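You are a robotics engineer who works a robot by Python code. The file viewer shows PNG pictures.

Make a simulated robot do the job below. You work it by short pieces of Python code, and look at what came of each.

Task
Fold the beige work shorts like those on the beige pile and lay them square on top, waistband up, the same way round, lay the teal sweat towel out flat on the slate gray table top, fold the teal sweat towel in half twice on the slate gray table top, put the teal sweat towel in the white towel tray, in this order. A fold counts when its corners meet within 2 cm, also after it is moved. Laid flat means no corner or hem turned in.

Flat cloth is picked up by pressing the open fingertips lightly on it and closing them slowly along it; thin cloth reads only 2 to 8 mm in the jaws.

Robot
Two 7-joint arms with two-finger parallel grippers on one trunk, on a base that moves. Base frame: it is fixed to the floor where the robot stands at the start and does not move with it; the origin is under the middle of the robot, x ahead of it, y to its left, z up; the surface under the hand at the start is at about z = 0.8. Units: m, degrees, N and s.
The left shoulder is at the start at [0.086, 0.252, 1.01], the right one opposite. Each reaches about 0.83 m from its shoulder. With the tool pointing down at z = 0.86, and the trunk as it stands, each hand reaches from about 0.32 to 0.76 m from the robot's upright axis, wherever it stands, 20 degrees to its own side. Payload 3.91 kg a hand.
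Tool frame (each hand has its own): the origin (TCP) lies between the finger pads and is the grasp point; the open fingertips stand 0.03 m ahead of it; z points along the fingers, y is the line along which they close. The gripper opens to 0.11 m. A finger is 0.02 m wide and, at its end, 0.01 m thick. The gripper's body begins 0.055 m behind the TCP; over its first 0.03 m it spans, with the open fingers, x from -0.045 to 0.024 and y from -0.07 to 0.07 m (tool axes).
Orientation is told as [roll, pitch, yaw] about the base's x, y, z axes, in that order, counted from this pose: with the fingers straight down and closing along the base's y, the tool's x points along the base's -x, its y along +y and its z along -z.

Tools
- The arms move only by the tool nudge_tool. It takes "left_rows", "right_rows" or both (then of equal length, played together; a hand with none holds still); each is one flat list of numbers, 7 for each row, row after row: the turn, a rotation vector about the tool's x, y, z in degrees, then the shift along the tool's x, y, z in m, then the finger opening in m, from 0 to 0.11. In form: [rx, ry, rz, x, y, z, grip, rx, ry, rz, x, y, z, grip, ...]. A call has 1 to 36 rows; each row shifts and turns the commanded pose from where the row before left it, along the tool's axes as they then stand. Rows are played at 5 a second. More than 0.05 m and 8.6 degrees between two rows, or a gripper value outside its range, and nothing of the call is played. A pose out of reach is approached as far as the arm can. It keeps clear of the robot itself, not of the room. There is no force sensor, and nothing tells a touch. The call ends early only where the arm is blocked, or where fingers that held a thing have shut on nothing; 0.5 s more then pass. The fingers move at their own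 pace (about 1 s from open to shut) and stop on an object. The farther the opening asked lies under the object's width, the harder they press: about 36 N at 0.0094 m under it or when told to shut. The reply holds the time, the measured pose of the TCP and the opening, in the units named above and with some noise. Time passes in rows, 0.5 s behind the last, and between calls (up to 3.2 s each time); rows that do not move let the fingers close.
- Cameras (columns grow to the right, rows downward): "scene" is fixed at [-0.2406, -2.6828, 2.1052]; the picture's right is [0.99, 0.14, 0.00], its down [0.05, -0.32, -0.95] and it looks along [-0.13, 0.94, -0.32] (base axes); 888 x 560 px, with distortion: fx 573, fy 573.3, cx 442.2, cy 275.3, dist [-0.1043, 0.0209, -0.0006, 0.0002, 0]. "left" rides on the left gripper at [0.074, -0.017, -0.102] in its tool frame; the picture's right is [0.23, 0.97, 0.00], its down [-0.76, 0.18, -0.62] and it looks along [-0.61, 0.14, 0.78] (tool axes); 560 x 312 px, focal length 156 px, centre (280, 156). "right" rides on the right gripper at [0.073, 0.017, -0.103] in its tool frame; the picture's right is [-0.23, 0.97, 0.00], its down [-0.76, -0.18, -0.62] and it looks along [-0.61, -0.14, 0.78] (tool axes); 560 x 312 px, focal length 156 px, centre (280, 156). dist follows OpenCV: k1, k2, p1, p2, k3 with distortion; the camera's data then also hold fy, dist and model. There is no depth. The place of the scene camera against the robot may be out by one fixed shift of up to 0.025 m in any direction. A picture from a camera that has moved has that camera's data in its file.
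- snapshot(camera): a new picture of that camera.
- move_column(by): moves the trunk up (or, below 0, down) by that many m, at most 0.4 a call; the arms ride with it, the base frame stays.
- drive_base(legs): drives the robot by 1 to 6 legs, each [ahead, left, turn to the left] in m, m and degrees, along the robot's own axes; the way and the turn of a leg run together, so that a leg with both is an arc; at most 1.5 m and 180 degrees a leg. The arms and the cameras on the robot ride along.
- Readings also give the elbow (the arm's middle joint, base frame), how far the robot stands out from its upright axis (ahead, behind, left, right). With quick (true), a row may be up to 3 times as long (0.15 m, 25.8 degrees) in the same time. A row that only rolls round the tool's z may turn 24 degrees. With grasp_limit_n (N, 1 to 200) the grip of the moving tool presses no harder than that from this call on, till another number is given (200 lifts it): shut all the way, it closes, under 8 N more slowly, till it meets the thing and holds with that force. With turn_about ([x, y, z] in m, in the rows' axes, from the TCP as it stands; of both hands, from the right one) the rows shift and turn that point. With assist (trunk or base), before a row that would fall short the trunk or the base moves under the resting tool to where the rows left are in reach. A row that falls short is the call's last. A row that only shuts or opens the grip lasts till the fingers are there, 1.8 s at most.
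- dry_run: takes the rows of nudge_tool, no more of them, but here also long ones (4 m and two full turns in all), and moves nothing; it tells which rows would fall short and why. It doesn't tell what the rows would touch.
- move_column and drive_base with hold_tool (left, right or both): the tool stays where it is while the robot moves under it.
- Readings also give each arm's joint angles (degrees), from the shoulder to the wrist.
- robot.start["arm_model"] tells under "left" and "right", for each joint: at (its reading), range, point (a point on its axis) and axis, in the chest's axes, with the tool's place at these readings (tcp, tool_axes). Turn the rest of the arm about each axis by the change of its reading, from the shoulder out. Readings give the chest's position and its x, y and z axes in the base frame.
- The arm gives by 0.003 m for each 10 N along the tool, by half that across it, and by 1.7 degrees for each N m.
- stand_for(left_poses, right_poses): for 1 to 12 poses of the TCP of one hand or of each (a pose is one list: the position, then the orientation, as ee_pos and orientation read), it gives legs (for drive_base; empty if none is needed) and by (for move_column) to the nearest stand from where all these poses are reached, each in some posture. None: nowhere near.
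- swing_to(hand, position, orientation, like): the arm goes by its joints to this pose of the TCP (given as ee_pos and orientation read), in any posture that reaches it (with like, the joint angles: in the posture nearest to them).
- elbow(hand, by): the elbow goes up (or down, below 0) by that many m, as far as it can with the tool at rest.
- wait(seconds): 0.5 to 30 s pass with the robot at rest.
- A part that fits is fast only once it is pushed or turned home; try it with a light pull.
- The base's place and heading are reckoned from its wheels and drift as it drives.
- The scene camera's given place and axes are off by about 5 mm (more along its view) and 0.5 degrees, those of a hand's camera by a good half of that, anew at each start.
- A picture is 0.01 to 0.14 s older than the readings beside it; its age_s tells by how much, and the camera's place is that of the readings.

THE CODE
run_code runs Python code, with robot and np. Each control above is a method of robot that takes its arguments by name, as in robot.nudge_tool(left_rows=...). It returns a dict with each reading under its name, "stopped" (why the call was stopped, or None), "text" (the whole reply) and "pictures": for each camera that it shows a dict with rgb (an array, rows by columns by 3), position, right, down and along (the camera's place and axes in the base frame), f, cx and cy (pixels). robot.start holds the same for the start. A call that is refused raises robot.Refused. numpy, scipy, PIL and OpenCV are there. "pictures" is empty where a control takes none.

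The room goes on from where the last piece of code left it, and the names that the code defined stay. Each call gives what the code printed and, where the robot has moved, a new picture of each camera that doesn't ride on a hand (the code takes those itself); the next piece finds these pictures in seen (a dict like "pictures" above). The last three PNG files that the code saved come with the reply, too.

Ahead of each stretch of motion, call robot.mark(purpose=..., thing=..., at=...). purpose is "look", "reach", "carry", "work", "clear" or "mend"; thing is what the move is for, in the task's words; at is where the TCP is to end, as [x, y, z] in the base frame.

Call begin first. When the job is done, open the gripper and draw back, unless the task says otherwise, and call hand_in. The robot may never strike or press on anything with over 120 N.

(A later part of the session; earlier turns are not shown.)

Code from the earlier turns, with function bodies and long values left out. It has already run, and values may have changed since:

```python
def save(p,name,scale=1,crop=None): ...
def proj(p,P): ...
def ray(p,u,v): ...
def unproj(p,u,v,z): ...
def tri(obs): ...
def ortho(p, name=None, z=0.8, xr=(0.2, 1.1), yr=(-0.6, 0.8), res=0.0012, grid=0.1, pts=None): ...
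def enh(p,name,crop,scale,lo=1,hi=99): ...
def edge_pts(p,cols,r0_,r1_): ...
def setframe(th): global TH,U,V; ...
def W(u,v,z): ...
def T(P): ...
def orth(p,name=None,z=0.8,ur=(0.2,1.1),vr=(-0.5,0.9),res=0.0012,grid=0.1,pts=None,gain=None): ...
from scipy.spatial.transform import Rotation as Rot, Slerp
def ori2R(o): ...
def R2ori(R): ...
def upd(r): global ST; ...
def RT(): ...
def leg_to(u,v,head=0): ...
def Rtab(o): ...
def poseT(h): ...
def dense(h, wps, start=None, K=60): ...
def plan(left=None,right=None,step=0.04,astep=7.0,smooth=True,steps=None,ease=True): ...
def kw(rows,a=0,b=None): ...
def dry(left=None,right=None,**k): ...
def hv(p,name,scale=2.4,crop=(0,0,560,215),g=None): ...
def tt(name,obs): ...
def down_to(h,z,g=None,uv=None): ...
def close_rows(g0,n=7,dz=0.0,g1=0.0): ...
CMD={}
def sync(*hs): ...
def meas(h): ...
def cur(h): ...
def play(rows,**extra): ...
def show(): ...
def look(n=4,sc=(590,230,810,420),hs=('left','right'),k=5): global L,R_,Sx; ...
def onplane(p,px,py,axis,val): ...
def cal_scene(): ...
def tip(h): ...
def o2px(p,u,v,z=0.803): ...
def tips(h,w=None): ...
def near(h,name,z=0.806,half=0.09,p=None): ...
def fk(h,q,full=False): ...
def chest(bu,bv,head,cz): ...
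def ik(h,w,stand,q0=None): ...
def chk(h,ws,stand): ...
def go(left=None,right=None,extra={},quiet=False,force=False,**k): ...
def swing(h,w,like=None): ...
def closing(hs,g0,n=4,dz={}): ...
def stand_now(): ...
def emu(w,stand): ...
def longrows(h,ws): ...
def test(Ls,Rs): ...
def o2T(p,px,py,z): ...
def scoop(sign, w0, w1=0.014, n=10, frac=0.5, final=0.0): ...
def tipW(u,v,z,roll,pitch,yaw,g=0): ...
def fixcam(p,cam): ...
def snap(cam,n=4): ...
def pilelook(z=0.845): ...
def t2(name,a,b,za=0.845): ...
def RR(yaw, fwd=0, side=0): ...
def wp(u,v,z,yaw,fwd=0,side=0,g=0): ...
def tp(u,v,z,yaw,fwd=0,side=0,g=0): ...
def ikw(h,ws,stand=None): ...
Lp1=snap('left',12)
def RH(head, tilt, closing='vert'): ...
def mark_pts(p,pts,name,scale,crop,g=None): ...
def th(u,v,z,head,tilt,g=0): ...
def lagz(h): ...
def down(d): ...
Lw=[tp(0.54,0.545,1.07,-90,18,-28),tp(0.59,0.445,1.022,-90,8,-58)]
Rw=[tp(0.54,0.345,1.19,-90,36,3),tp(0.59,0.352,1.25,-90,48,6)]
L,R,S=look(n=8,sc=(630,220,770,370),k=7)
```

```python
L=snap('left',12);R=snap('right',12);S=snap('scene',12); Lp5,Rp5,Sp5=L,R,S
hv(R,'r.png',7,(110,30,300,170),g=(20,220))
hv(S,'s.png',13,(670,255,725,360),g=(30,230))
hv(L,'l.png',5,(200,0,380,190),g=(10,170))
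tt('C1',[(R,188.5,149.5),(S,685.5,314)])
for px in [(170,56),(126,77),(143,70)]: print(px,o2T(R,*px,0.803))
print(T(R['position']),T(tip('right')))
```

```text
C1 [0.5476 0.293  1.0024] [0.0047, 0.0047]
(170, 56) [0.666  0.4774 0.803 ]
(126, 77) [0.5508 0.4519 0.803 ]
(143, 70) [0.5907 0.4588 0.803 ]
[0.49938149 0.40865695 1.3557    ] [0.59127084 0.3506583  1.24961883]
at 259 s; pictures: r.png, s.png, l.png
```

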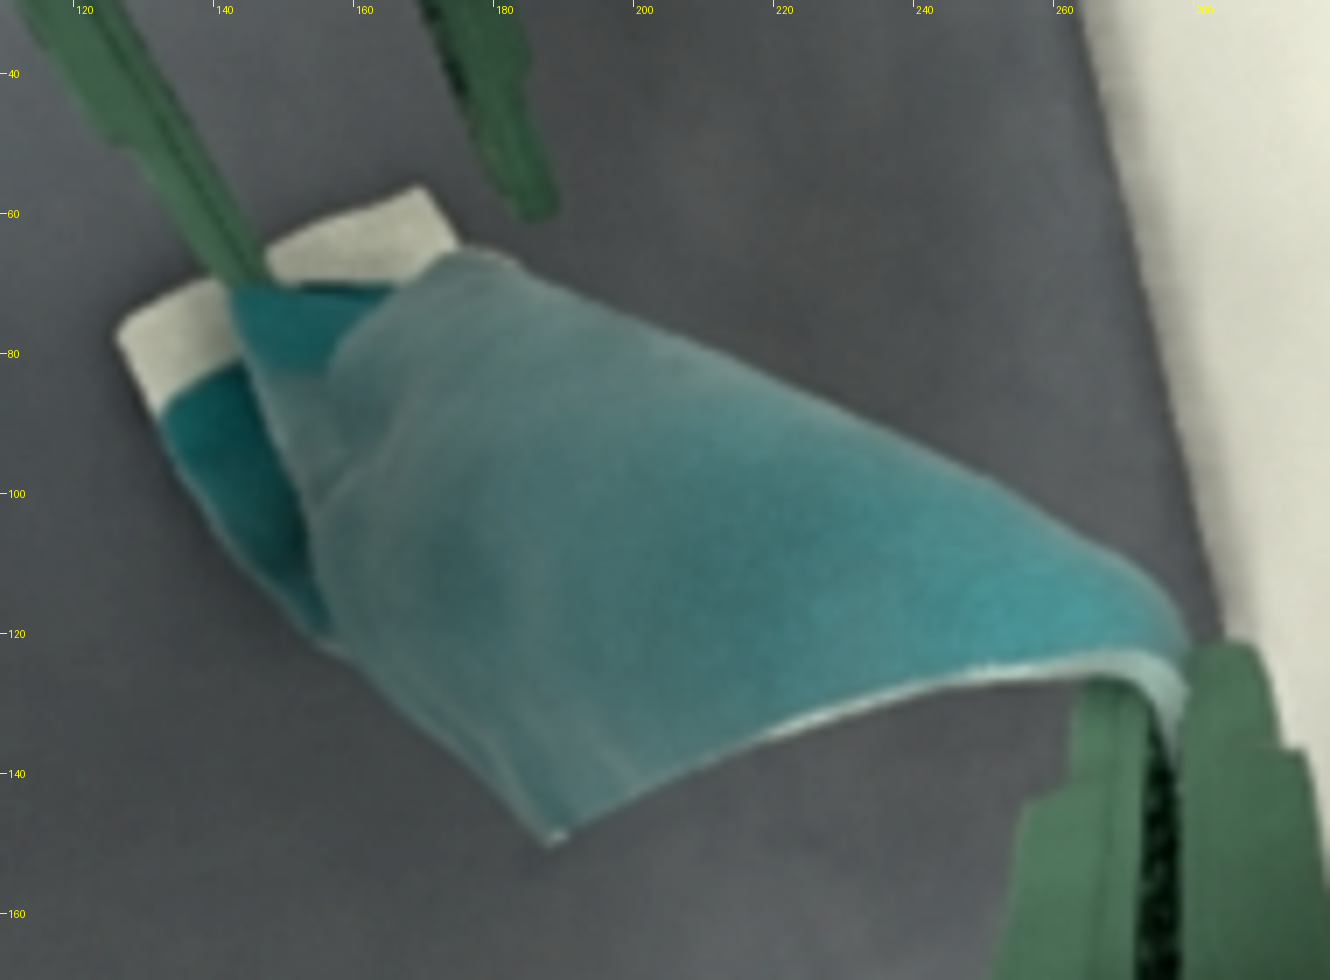

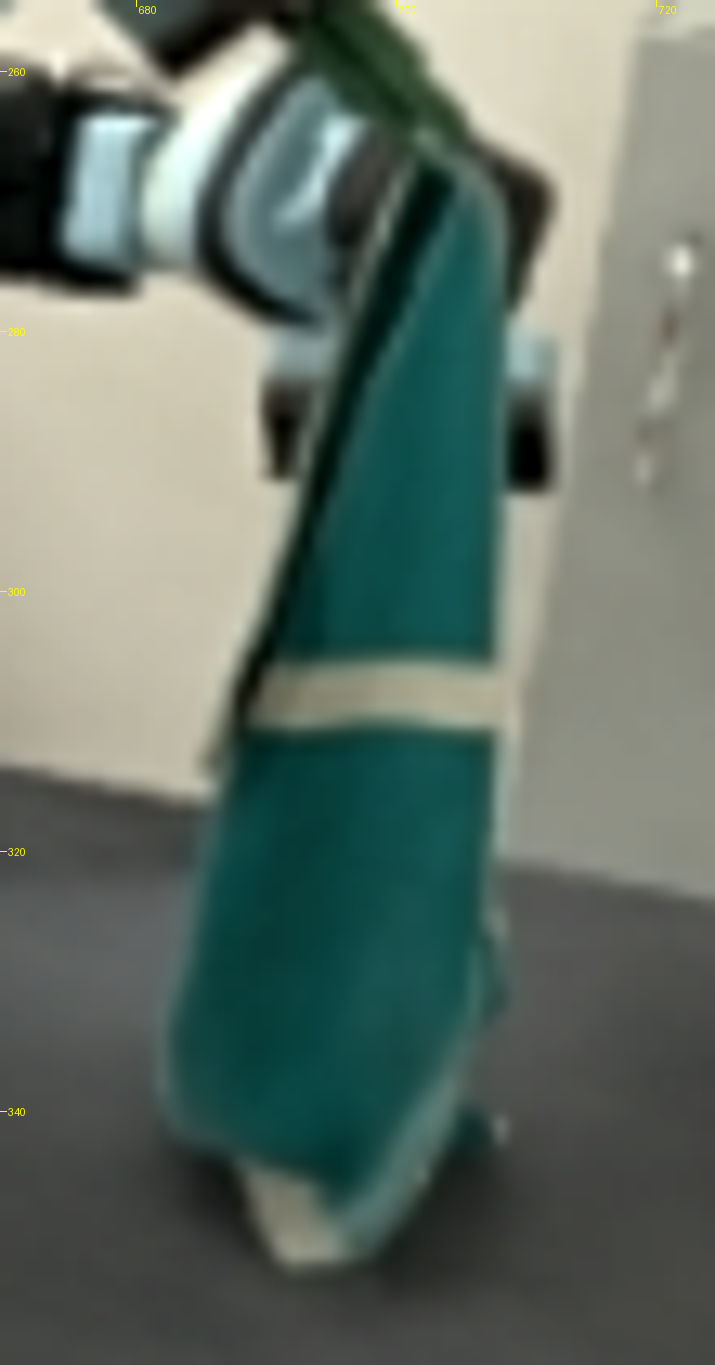

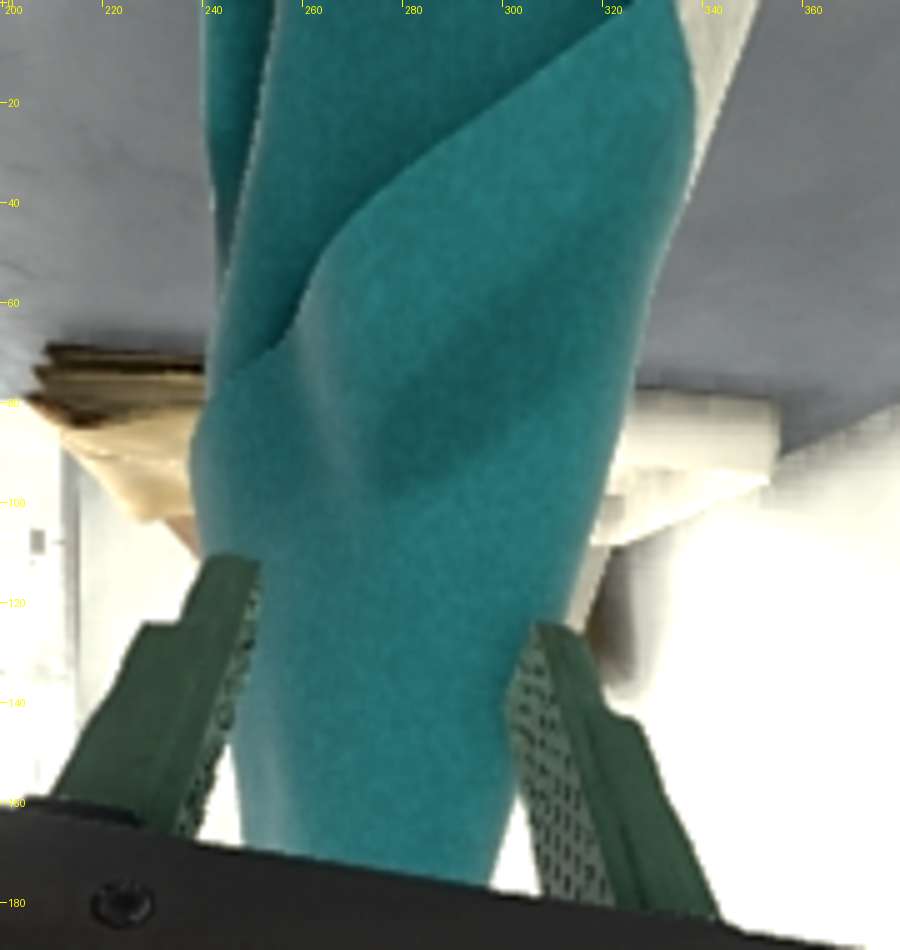

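```python
def tf(u,v,z,head,tilt,g=0,roll=0):
    # fingers toward heading 'head', tilted by 'tilt' from straight down, jaws closing horizontally, camera below/behind
    R=Rot.from_euler('z',head,degrees=True).as_matrix()@RR(roll,tilt); return (np.array([u,v,z])-0.03*R[:,2],R,g)
Lw=[tf(0.555,0.50,0.985,-55,55,0.05,-20),tf(0.545,0.385,0.90,-20,52,0.05)]
Rw=[tp(0.635,0.36,1.31,-90,56,6),tp(0.675,0.375,1.345,-90,62,6)]
ikw('left',Lw+[tf(0.63,0.32,0.86,-15,52)]); ikw('right',Rw)
print(test(Lw+[tf(0.63,0.32,0.86,-15,52)],Rw+Rw[-1:]))
```

```text
left [0.541, 0.52, 1.002, 26.033, -50.332, -87.398] OK  [113, 45, -84, 120, 66, -43, 8] elb [0.34 0.93 1.09] wr [0.45 0.65 1.11]
   left [0.523, 0.393, 0.918, -0.0, -52.0, -20.0] OK  [96, 10, -83, 112, 21, -87, 75] elb [0.4  0.75 0.99] wr [0.38 0.44 1.04]
   left [0.607, 0.326, 0.878, 0.0, -52.0, -15.0] OK  [96, -4, -84, 81, 19, -75, 73] elb [0.39 0.67 0.99] wr [0.46 0.36 1.  ]
   right [0.61, 0.357, 1.327, 56.146, 3.351, -85.02] OK  [144, 25, -68, 87, -113, 92, -34] elb [0.36 0.1  1.26] wr [0.45 0.34 1.43]
   right [0.649, 0.372, 1.359, 62.13, 2.813, -84.698] OK  [146, 20, -70, 76, -118, 85, -39] elb [0.37 0.13 1.27] wr [0.48 0.35 1.45]
every row is in reach
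at 259 s; pictures: scene
```

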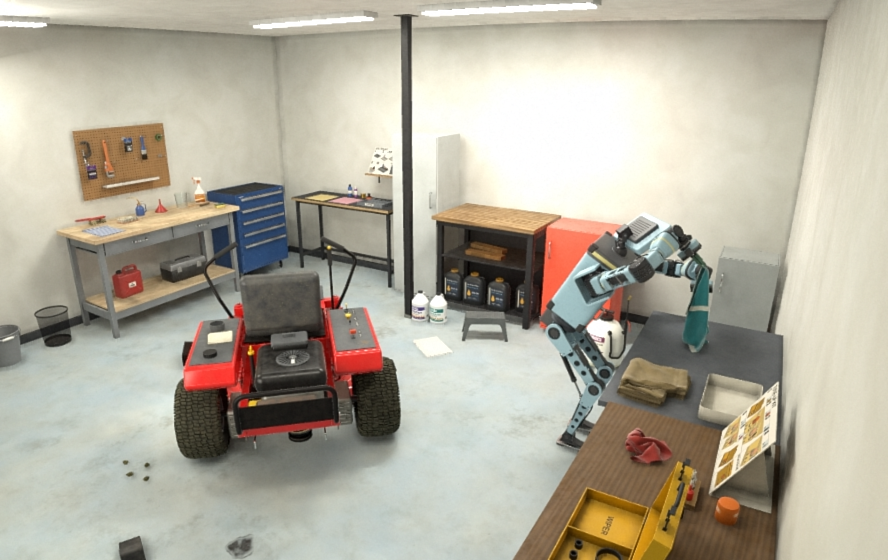

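```python
robot.mark(purpose="mend",thing="teal sweat towel",at=W(*Lw[-1][0]).tolist())
go(Lw,Rw,step=0.03)
L,R,S=look(n=8,sc=(640,220,780,370),k=7)
```

```text
left [0.5224 0.3926 0.9185] [  0.2 -52.1 -20.2] lag mm [-0.4 -0.5  0. ] w 0.05 q [94.2, 9.0, -79.2, 112.9, 18.2, -90.2, 70.8]
right [0.6489 0.3704 1.3591] [ 61.9   2.9 -84.7] lag mm [ 0.2 -1.4  0.1] w 0.0028 q [155.0, 22.6, -79.8, 78.4, -110.4, 80.2, -35.5]
base [0.023 0.463] 0.4 t 261.2 stopped None chest [0.078 0.466 1.113] [-0.368, 0.146]
at 264 s; pictures: scene, l.png, r.png, s.png
```

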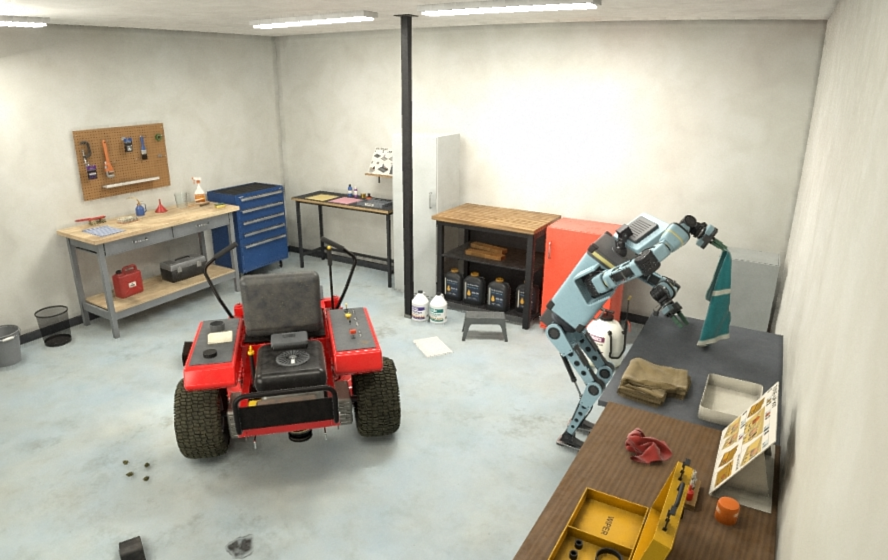

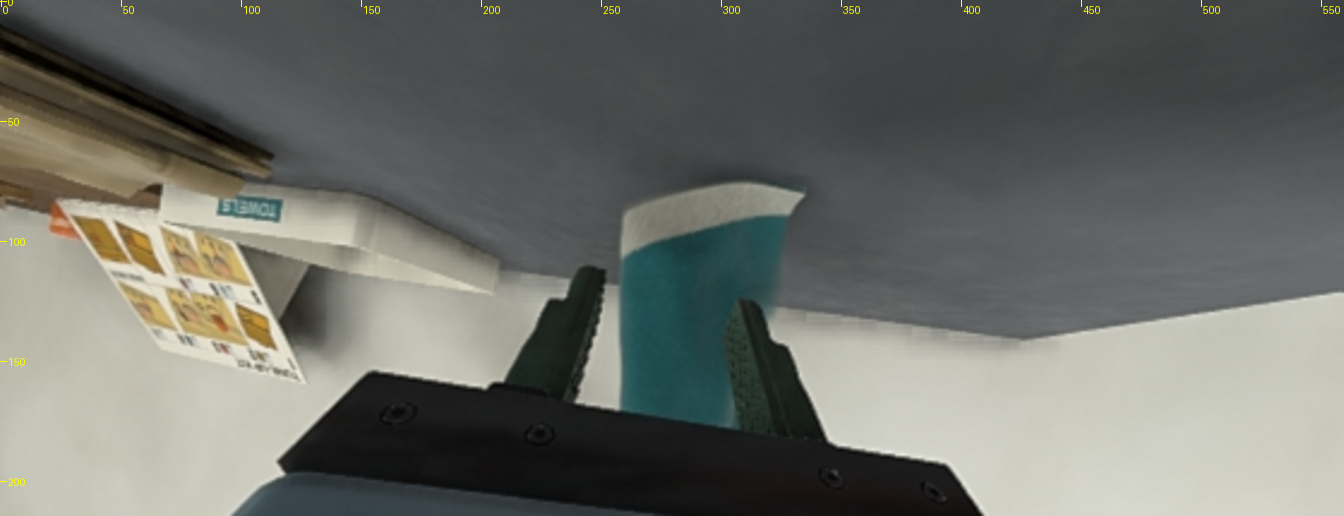

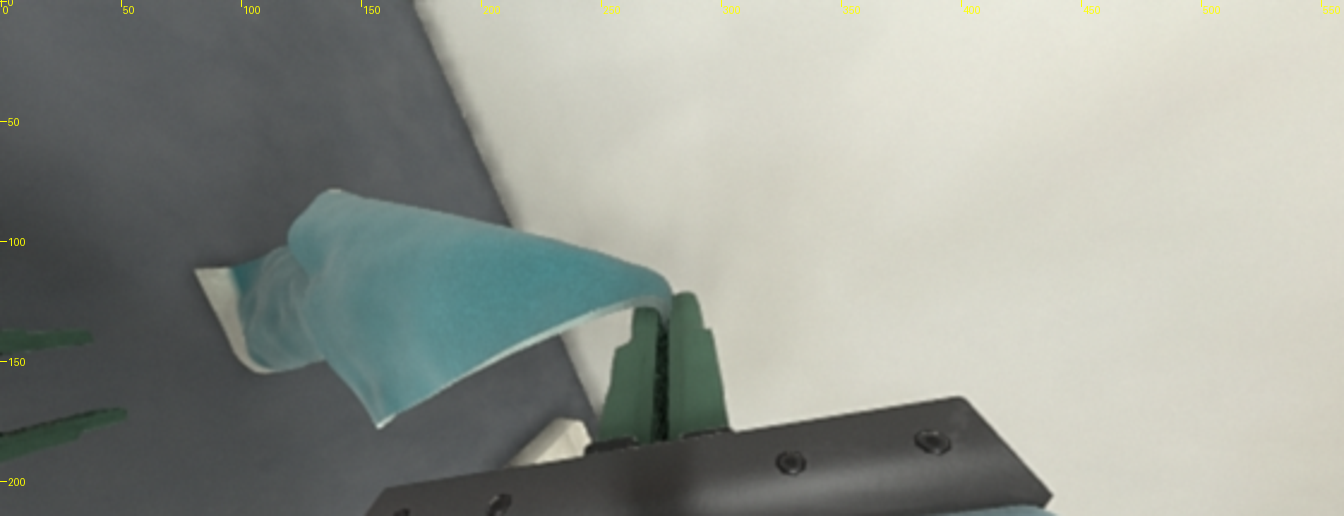

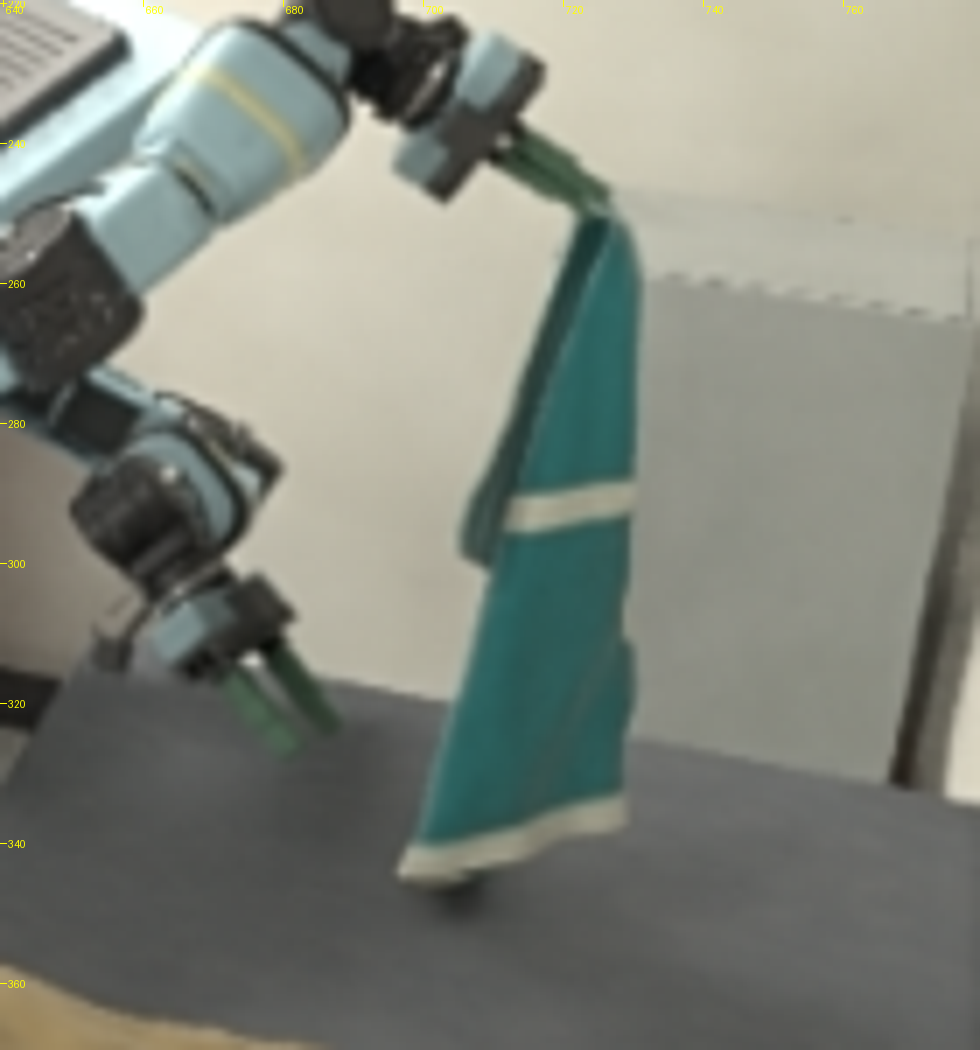

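```python
L=snap('left',12);R=snap('right',12);S=snap('scene',12); Lp6,Rp6,Sp6=L,R,S
hv(R,'r.png',9,(65,65,205,190),g=(20,220))
hv(S,'s.png',13,(680,275,745,360),g=(30,230))
hv(L,'l.png',9,(235,60,355,185),g=(10,170))
tt('corner',[(R,80.5,111),(L,335,80)])
tt('corner band',[(R,96,111),(L,328.5,89)])
tt('C1',[(R,157.5,177.5),(S,706,299)])
print(o2px(S,0.64,0.43,0.83))
```

```text
corner [0.648  0.4332 0.7998] [0.0024, 0.0024]
corner band [0.6711 0.4257 0.8044] [0.0037, 0.0037]
C1 [0.6256 0.3016 1.0955] [0.0013, 0.0013]
(np.float64(703.8073888010942), np.float64(338.95271999291845))
at 264 s; pictures: r.png, s.png, l.png
```

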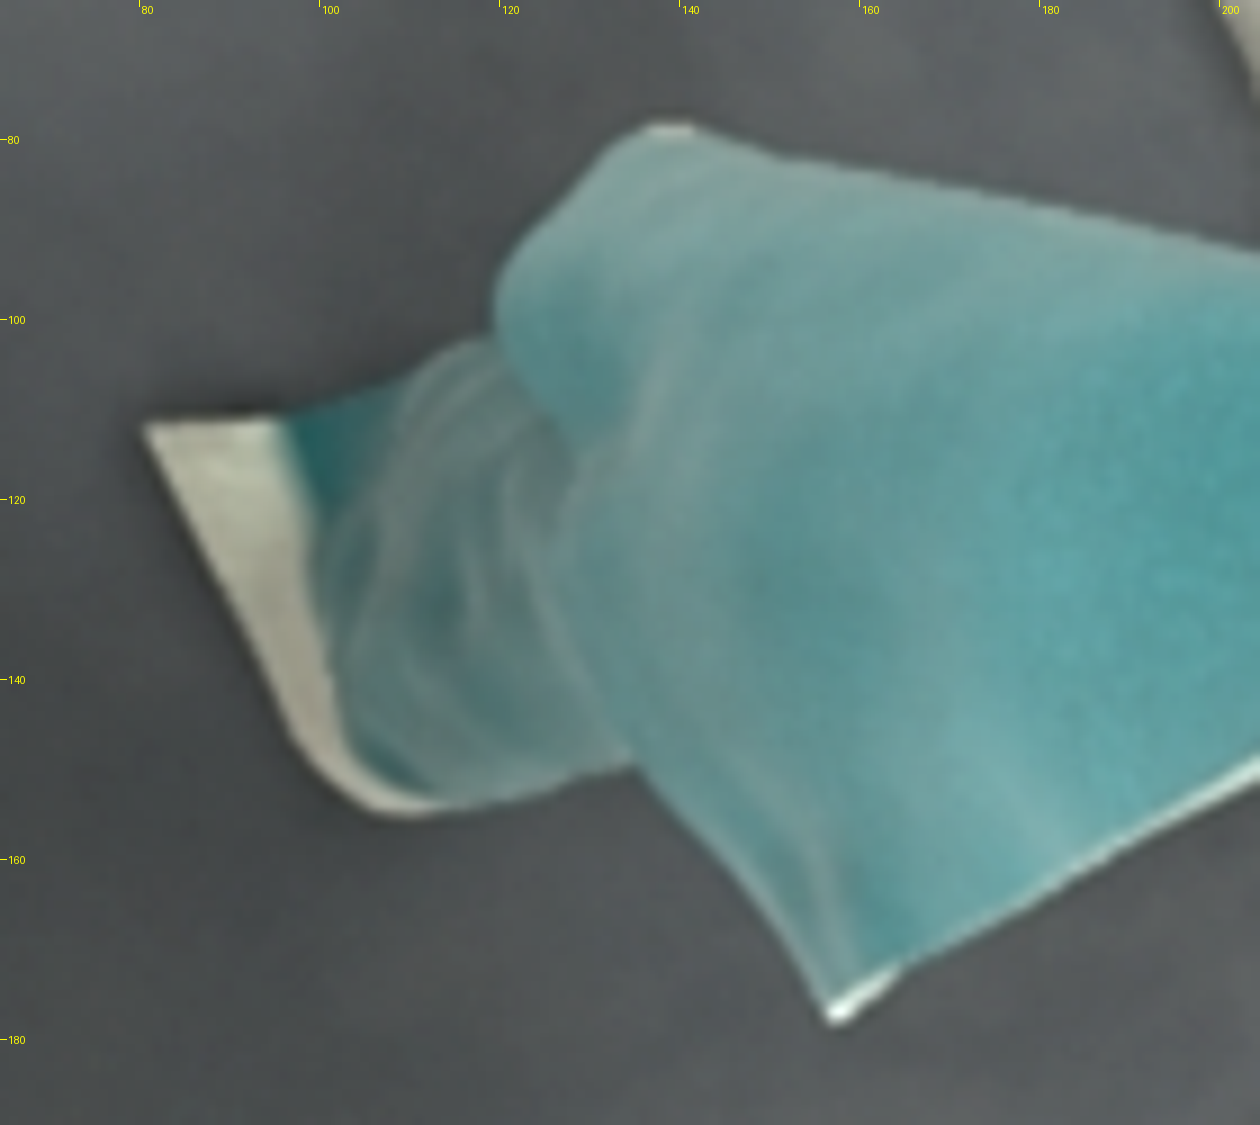

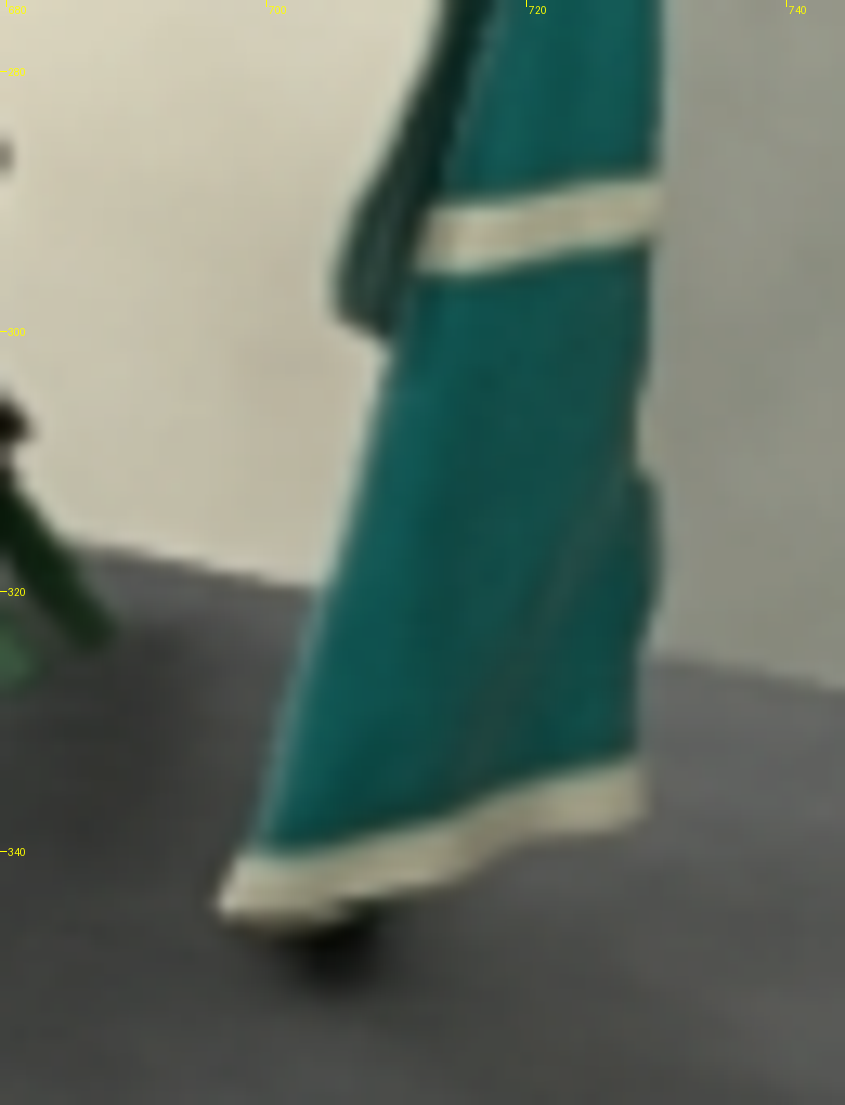

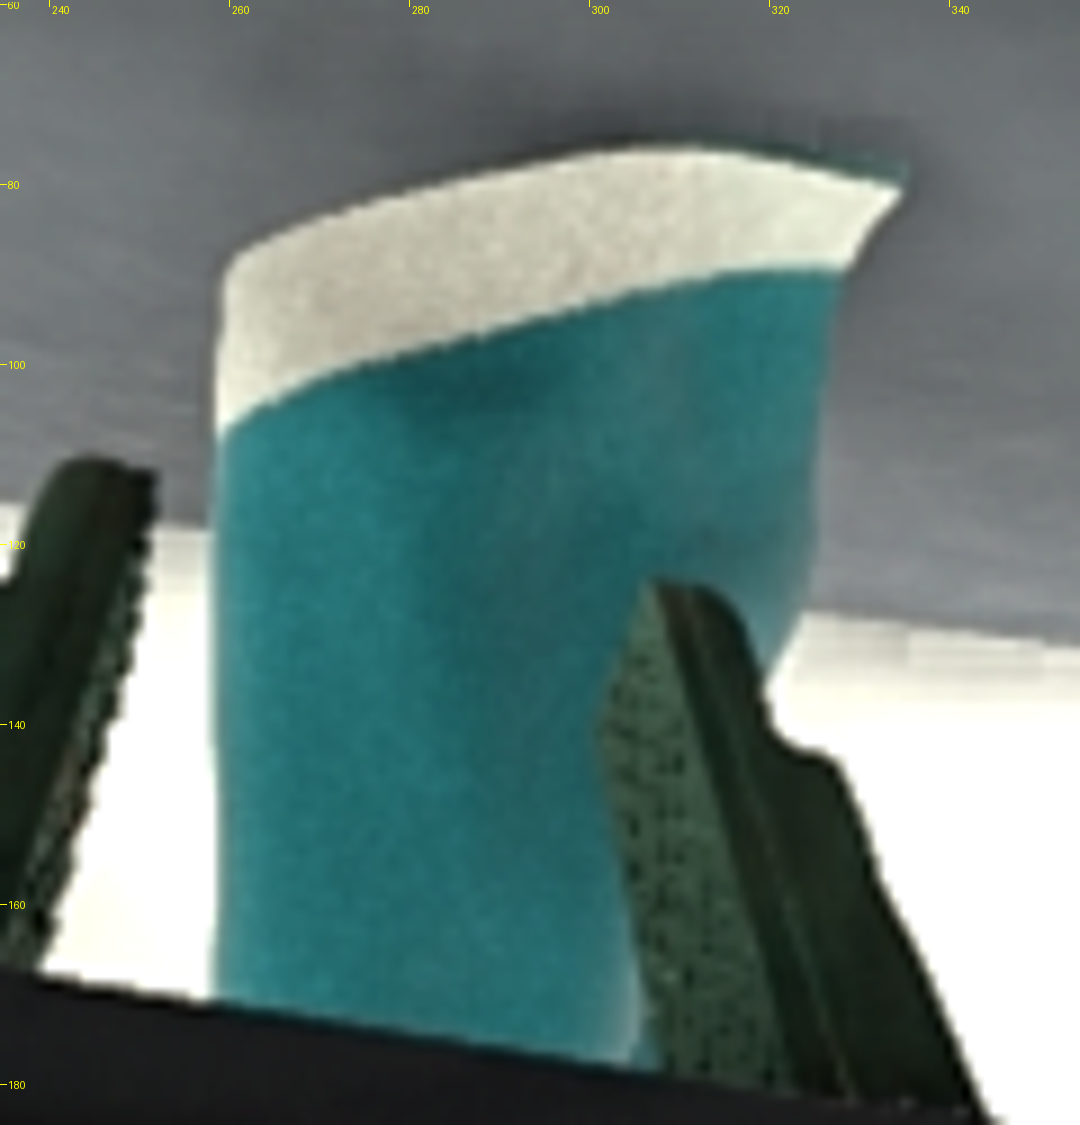

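```python
def rot_wp(u,v,z,head,tilt,side=0,g=0):
    R=Rot.from_euler('z',head,degrees=True).as_matrix()@RR(-90,tilt,side); return (np.array([u,v,z])-0.03*R[:,2],R,g)
Lw=[tf(0.535,0.50,0.905,-50,54,0.05),tf(0.60,0.585,0.915,-80,56,0.05)]
Rw=[rot_wp(0.665,0.375,1.355,45,62,4),rot_wp(0.61,0.385,1.355,90,62,2)]
ikw('left',Lw+[tf(0.63,0.47,0.88,-80,58)]); ikw('right',Rw)
print(test(Lw+[tf(0.63,0.47,0.88,-80,58)],Rw+Rw[-1:]))
print(T(onplane.__call__ and np.zeros(3)))
for v in (0.30,0.35,0.40):
    o,d=ray(S,729,337.5); o=T(o); d=T(d); print(o+d*(v-o[1])/d[1])
```

```text
left [0.519, 0.519, 0.923, 0.0, -54.0, -50.0] OK  [100, 45, -85, 124, 44, -46, 42] elb [0.33 0.93 1.03] wr [0.42 0.64 1.03]
   left [0.596, 0.609, 0.932, -0.0, -56.0, -80.0] OK  [84, 43, -51, 91, 105, -63, -48] elb [0.31 0.93 0.98] wr [0.57 0.76 1.04]
   left [0.626, 0.495, 0.896, 0.0, -58.0, -80.0] OK  [85, 26, -57, 81, 97, -56, -46] elb [0.36 0.84 0.96] wr [0.6  0.65 1.  ]
   right [0.648, 0.355, 1.369, 62.058, 1.877, -41.467] OK  [142, 27, -65, 65, -79, 70, -90] elb [0.36 0.09 1.25] wr [0.54 0.23 1.46]
   right [0.611, 0.359, 1.369, 62.014, 0.939, 1.766] OK  [143, 12, -50, 26, -59, 102, -138] elb [0.38 0.17 1.26] wr [0.62 0.19 1.46]
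every row is in reach
[0. 0. 0.]
[0.76232854 0.3        0.91916577]
[0.76136424 0.35       0.89852747]
[0.76039995 0.4        0.87788917]
at 264 s; pictures: scene
```

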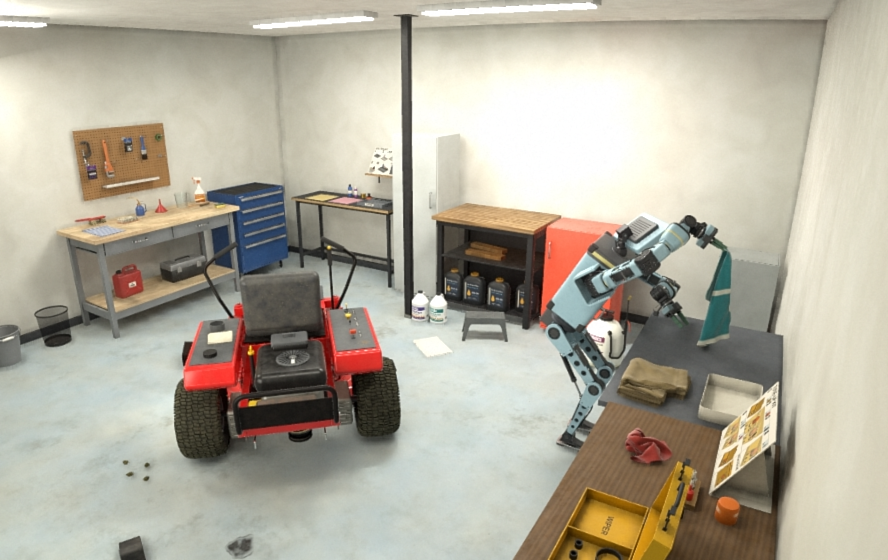

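```python
Lw=[tf(0.515,0.505,0.91,-52,54,0.05),tf(0.565,0.59,0.92,-78,56,0.05)]
Rw=[rot_wp(0.64,0.372,1.353,45,62,4),rot_wp(0.56,0.375,1.353,88,62,2)]
ikw('left',Lw); ikw('right',Rw)
robot.mark(purpose="mend",thing="teal sweat towel",at=W(*Lw[-1][0]).tolist())
go(Lw,Rw,step=0.03,astep=5.5)
L,R,S=look(n=8,sc=(640,220,780,370),k=7)
```

```text
left [0.5, 0.524, 0.928, -0.0, -54.0, -52.0] OK  [101, 47, -85, 128, 45, -46, 41] elb [0.32 0.94 1.04] wr [0.41 0.65 1.04]
   left [0.56, 0.614, 0.937, 0.0, -56.0, -78.0] OK  [83, 50, -55, 102, 105, -56, -42] elb [0.29 0.96 0.99] wr [0.53 0.77 1.04]
   right [0.623, 0.352, 1.367, 62.058, 1.877, -41.467] OK  [142, 31, -64, 72, -79, 70, -86] elb [0.35 0.07 1.24] wr [0.51 0.22 1.46]
   right [0.56, 0.349, 1.367, 62.014, 0.939, -0.234] OK  [136, 25, -49, 58, -55, 93, -121] elb [0.38 0.09 1.22] wr [0.56 0.18 1.46]
left [0.5609 0.6139 0.9369] [  0.3 -56.1 -78.2] lag mm [ 1.1 -0.4  0.1] w 0.05 q [99.7, 54.3, -74.2, 104.0, 114.6, -46.2, -45.0]
right [0.5607 0.3458 1.3667] [62.   1.1 -0.3] lag mm [ 0.6 -2.7 -0.4] w 0.0028 q [138.2, 26.7, -48.6, 60.4, -54.5, 92.7, -119.5]
base [0.023 0.463] 0.4 t 268.1 stopped None chest [0.078 0.466 1.113] [-0.368, 0.146]
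at 273 s; pictures: scene, l.png, r.png, s.png
```

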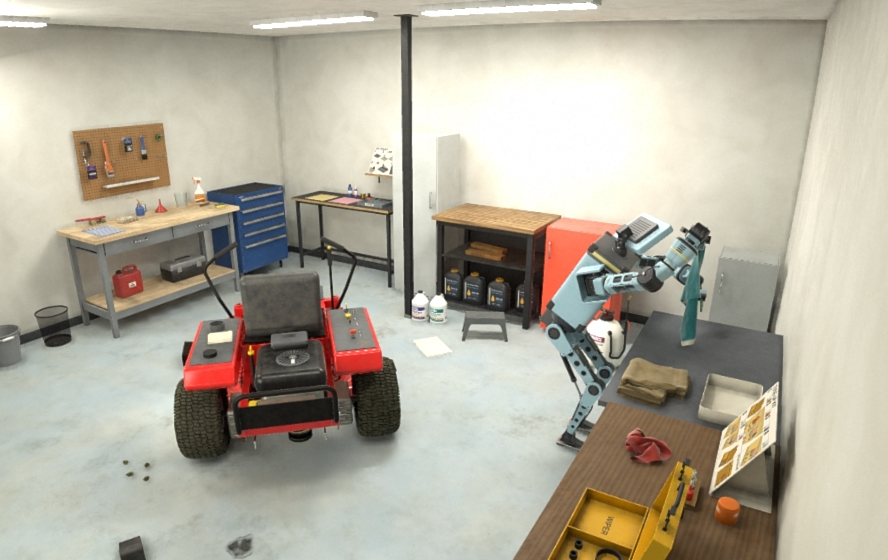

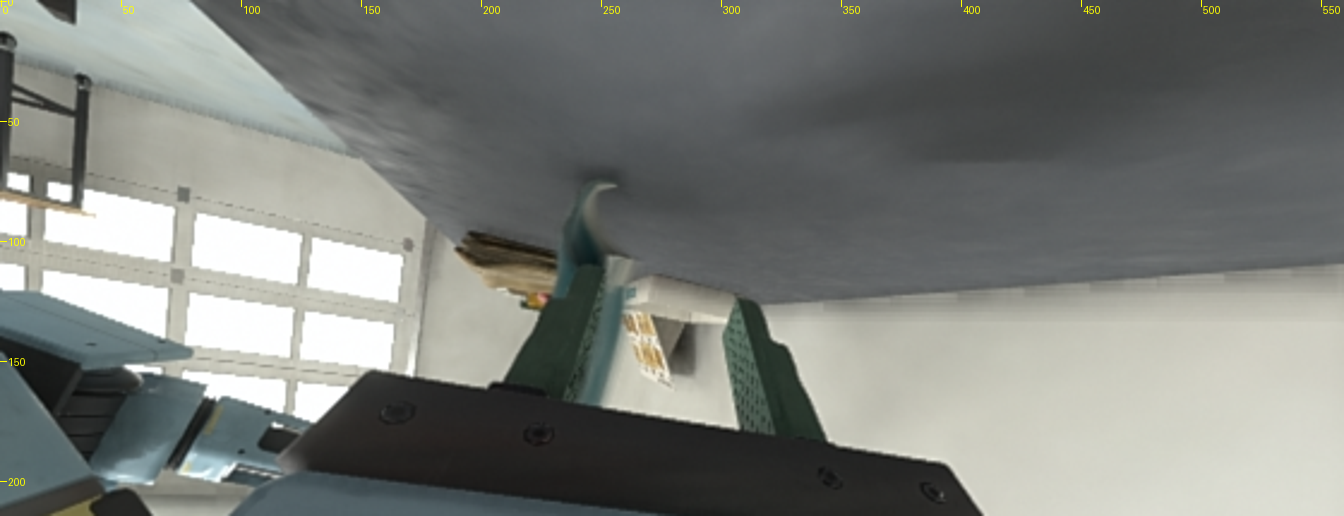

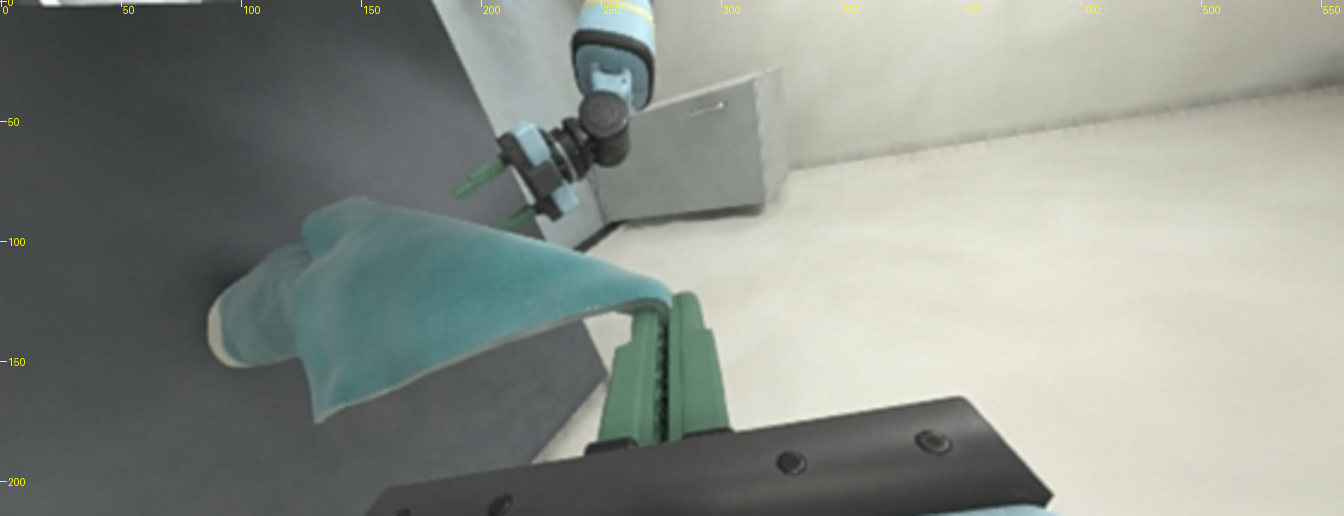

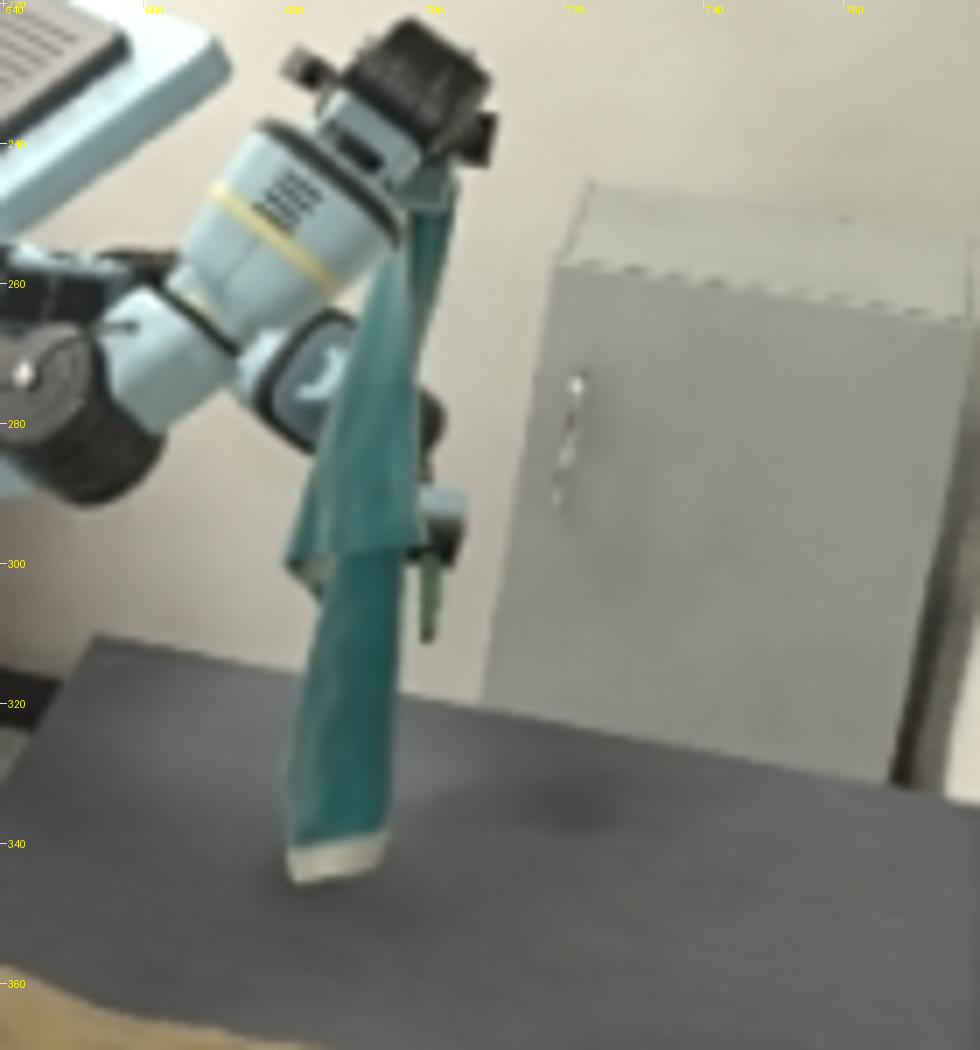

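```python
L=snap('left',6);R=snap('right',6);S=snap('scene',10); Lp7,Rp7,Sp7=L,R,S
hv(L,'l.png',9,(215,60,325,185),g=(10,200))
hv(S,'s.png',13,(665,275,720,360),g=(30,230))
hv(R,'r.png',6,(65,45,265,190),g=(20,220))
print(T(L['position']))
```

```text
[0.51605544 0.73326123 0.9325    ]
at 273 s; pictures: l.png, s.png, r.png
```

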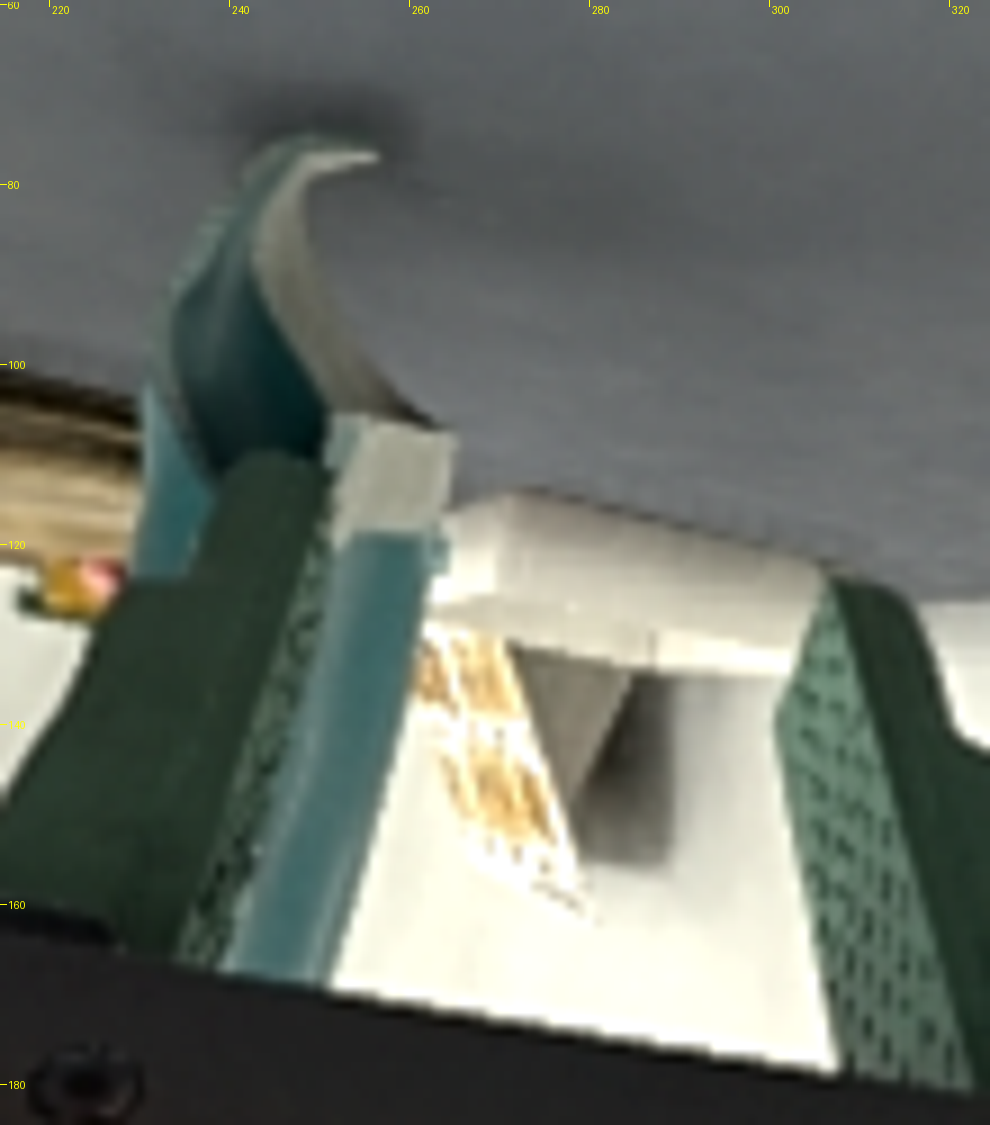

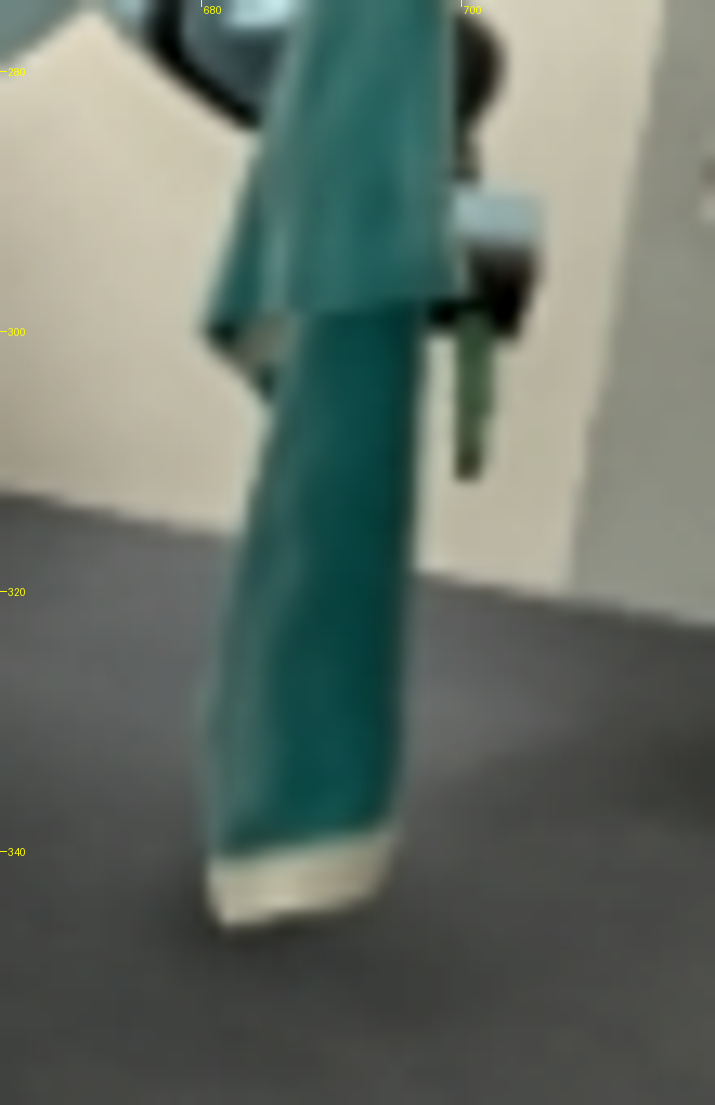

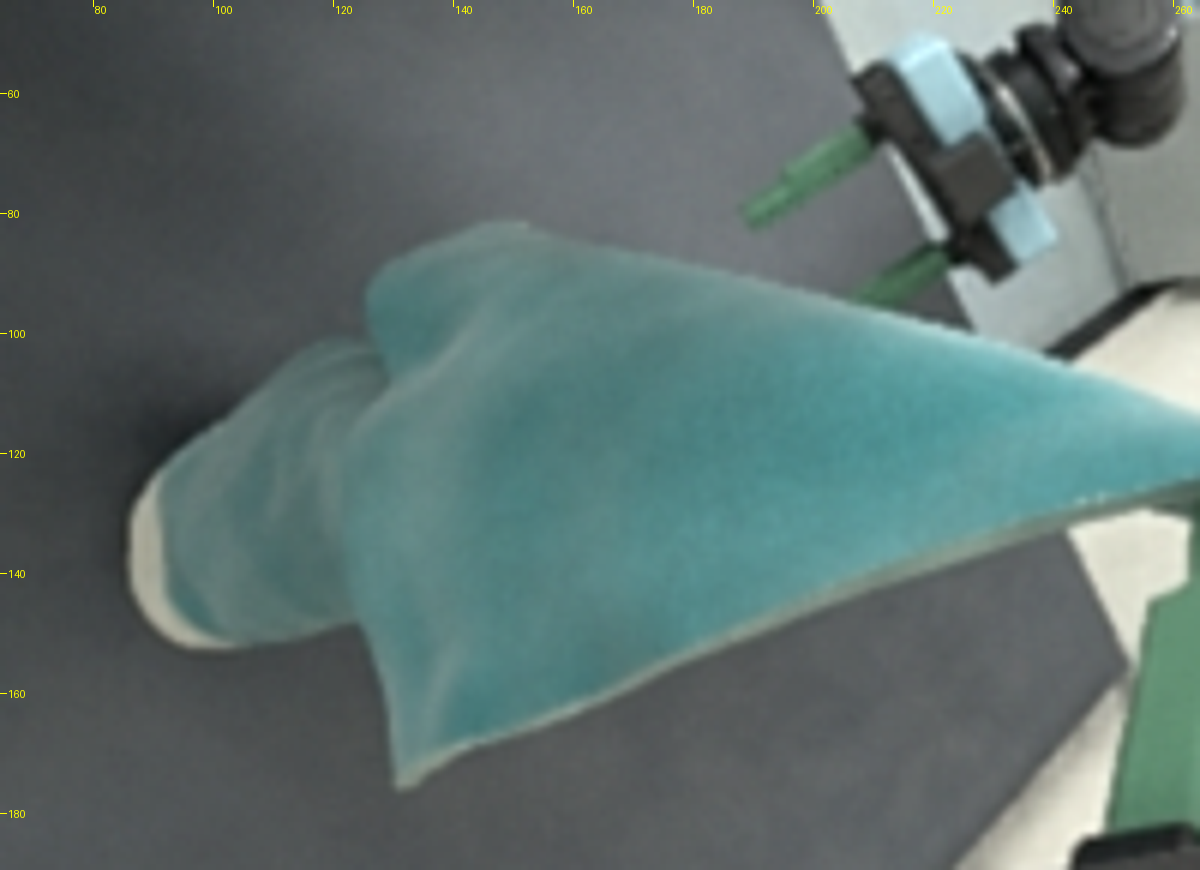

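```python
o,d=ray(Lp7,265,108); o=T(o); d=T(d)
for v in (0.50,0.47,0.44,0.41):
    P=o+d*(v-o[1])/d[1]; o2,d2=ray(Lp7,263.5,119); o2=T(o2);d2=T(d2); P2=o2+d2*(v-o2[1])/d2[1]
    print(P.round(3),'band',np.linalg.norm(P2-P).round(4),'dist',np.linalg.norm(P-T(tip('right'))).round(3),np.round(o2px(Sp7,*P),1))
print(o2T(Lp7,256,77,0.812))
# band width from the earlier picture
for a,b in (((Lp1,346,58),(Lp1,334.5,73.5)),):
    print(np.linalg.norm(o2T(*a,0.805)-o2T(*b,0.807)))
```

```text
[0.571 0.5   0.889] band 0.0162 dist 0.481 [693.8 321.4]
[0.578 0.47  0.884] band 0.0183 dist 0.479 [694.2 324.6]
[0.585 0.44  0.878] band 0.0203 dist 0.48 [694.6 327.8]
[0.592 0.41  0.873] band 0.0224 dist 0.483 [695.1 331.1]
[0.5668 0.3887 0.812 ]
0.022814907407219576
at 273 s; pictures: none, as the robot has not moved
```

```python
Lw=[tf(0.545,0.485,0.897,-55,56,0.045)]
robot.mark(purpose="reach",thing="teal sweat towel",at=W(*Lw[-1][0]).tolist())
go(Lw,None,step=0.03)
L=snap('left',8); Lp8=L
hv(L,'l.png',8,(215,40,355,185),g=(10,200))
```

```text
left [0.5314 0.5052 0.9144] [  0.  -56.1 -55.2] lag mm [ 0.7 -0.1  0.6] w 0.0441 q [99.1, 43.0, -81.8, 121.0, 47.7, -41.4, 32.5]
right [0.5606 0.3463 1.3669] [61.9  1.1 -0.4] lag mm [ 0.5 -2.2 -0.2] w 0.0028 q [138.2, 26.7, -48.6, 60.4, -54.6, 92.6, -119.4]
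base [0.023 0.463] 0.4 t 274.3 stopped None chest [0.078 0.466 1.113] [-0.368, 0.146]
at 275 s; pictures: scene, l.png
```

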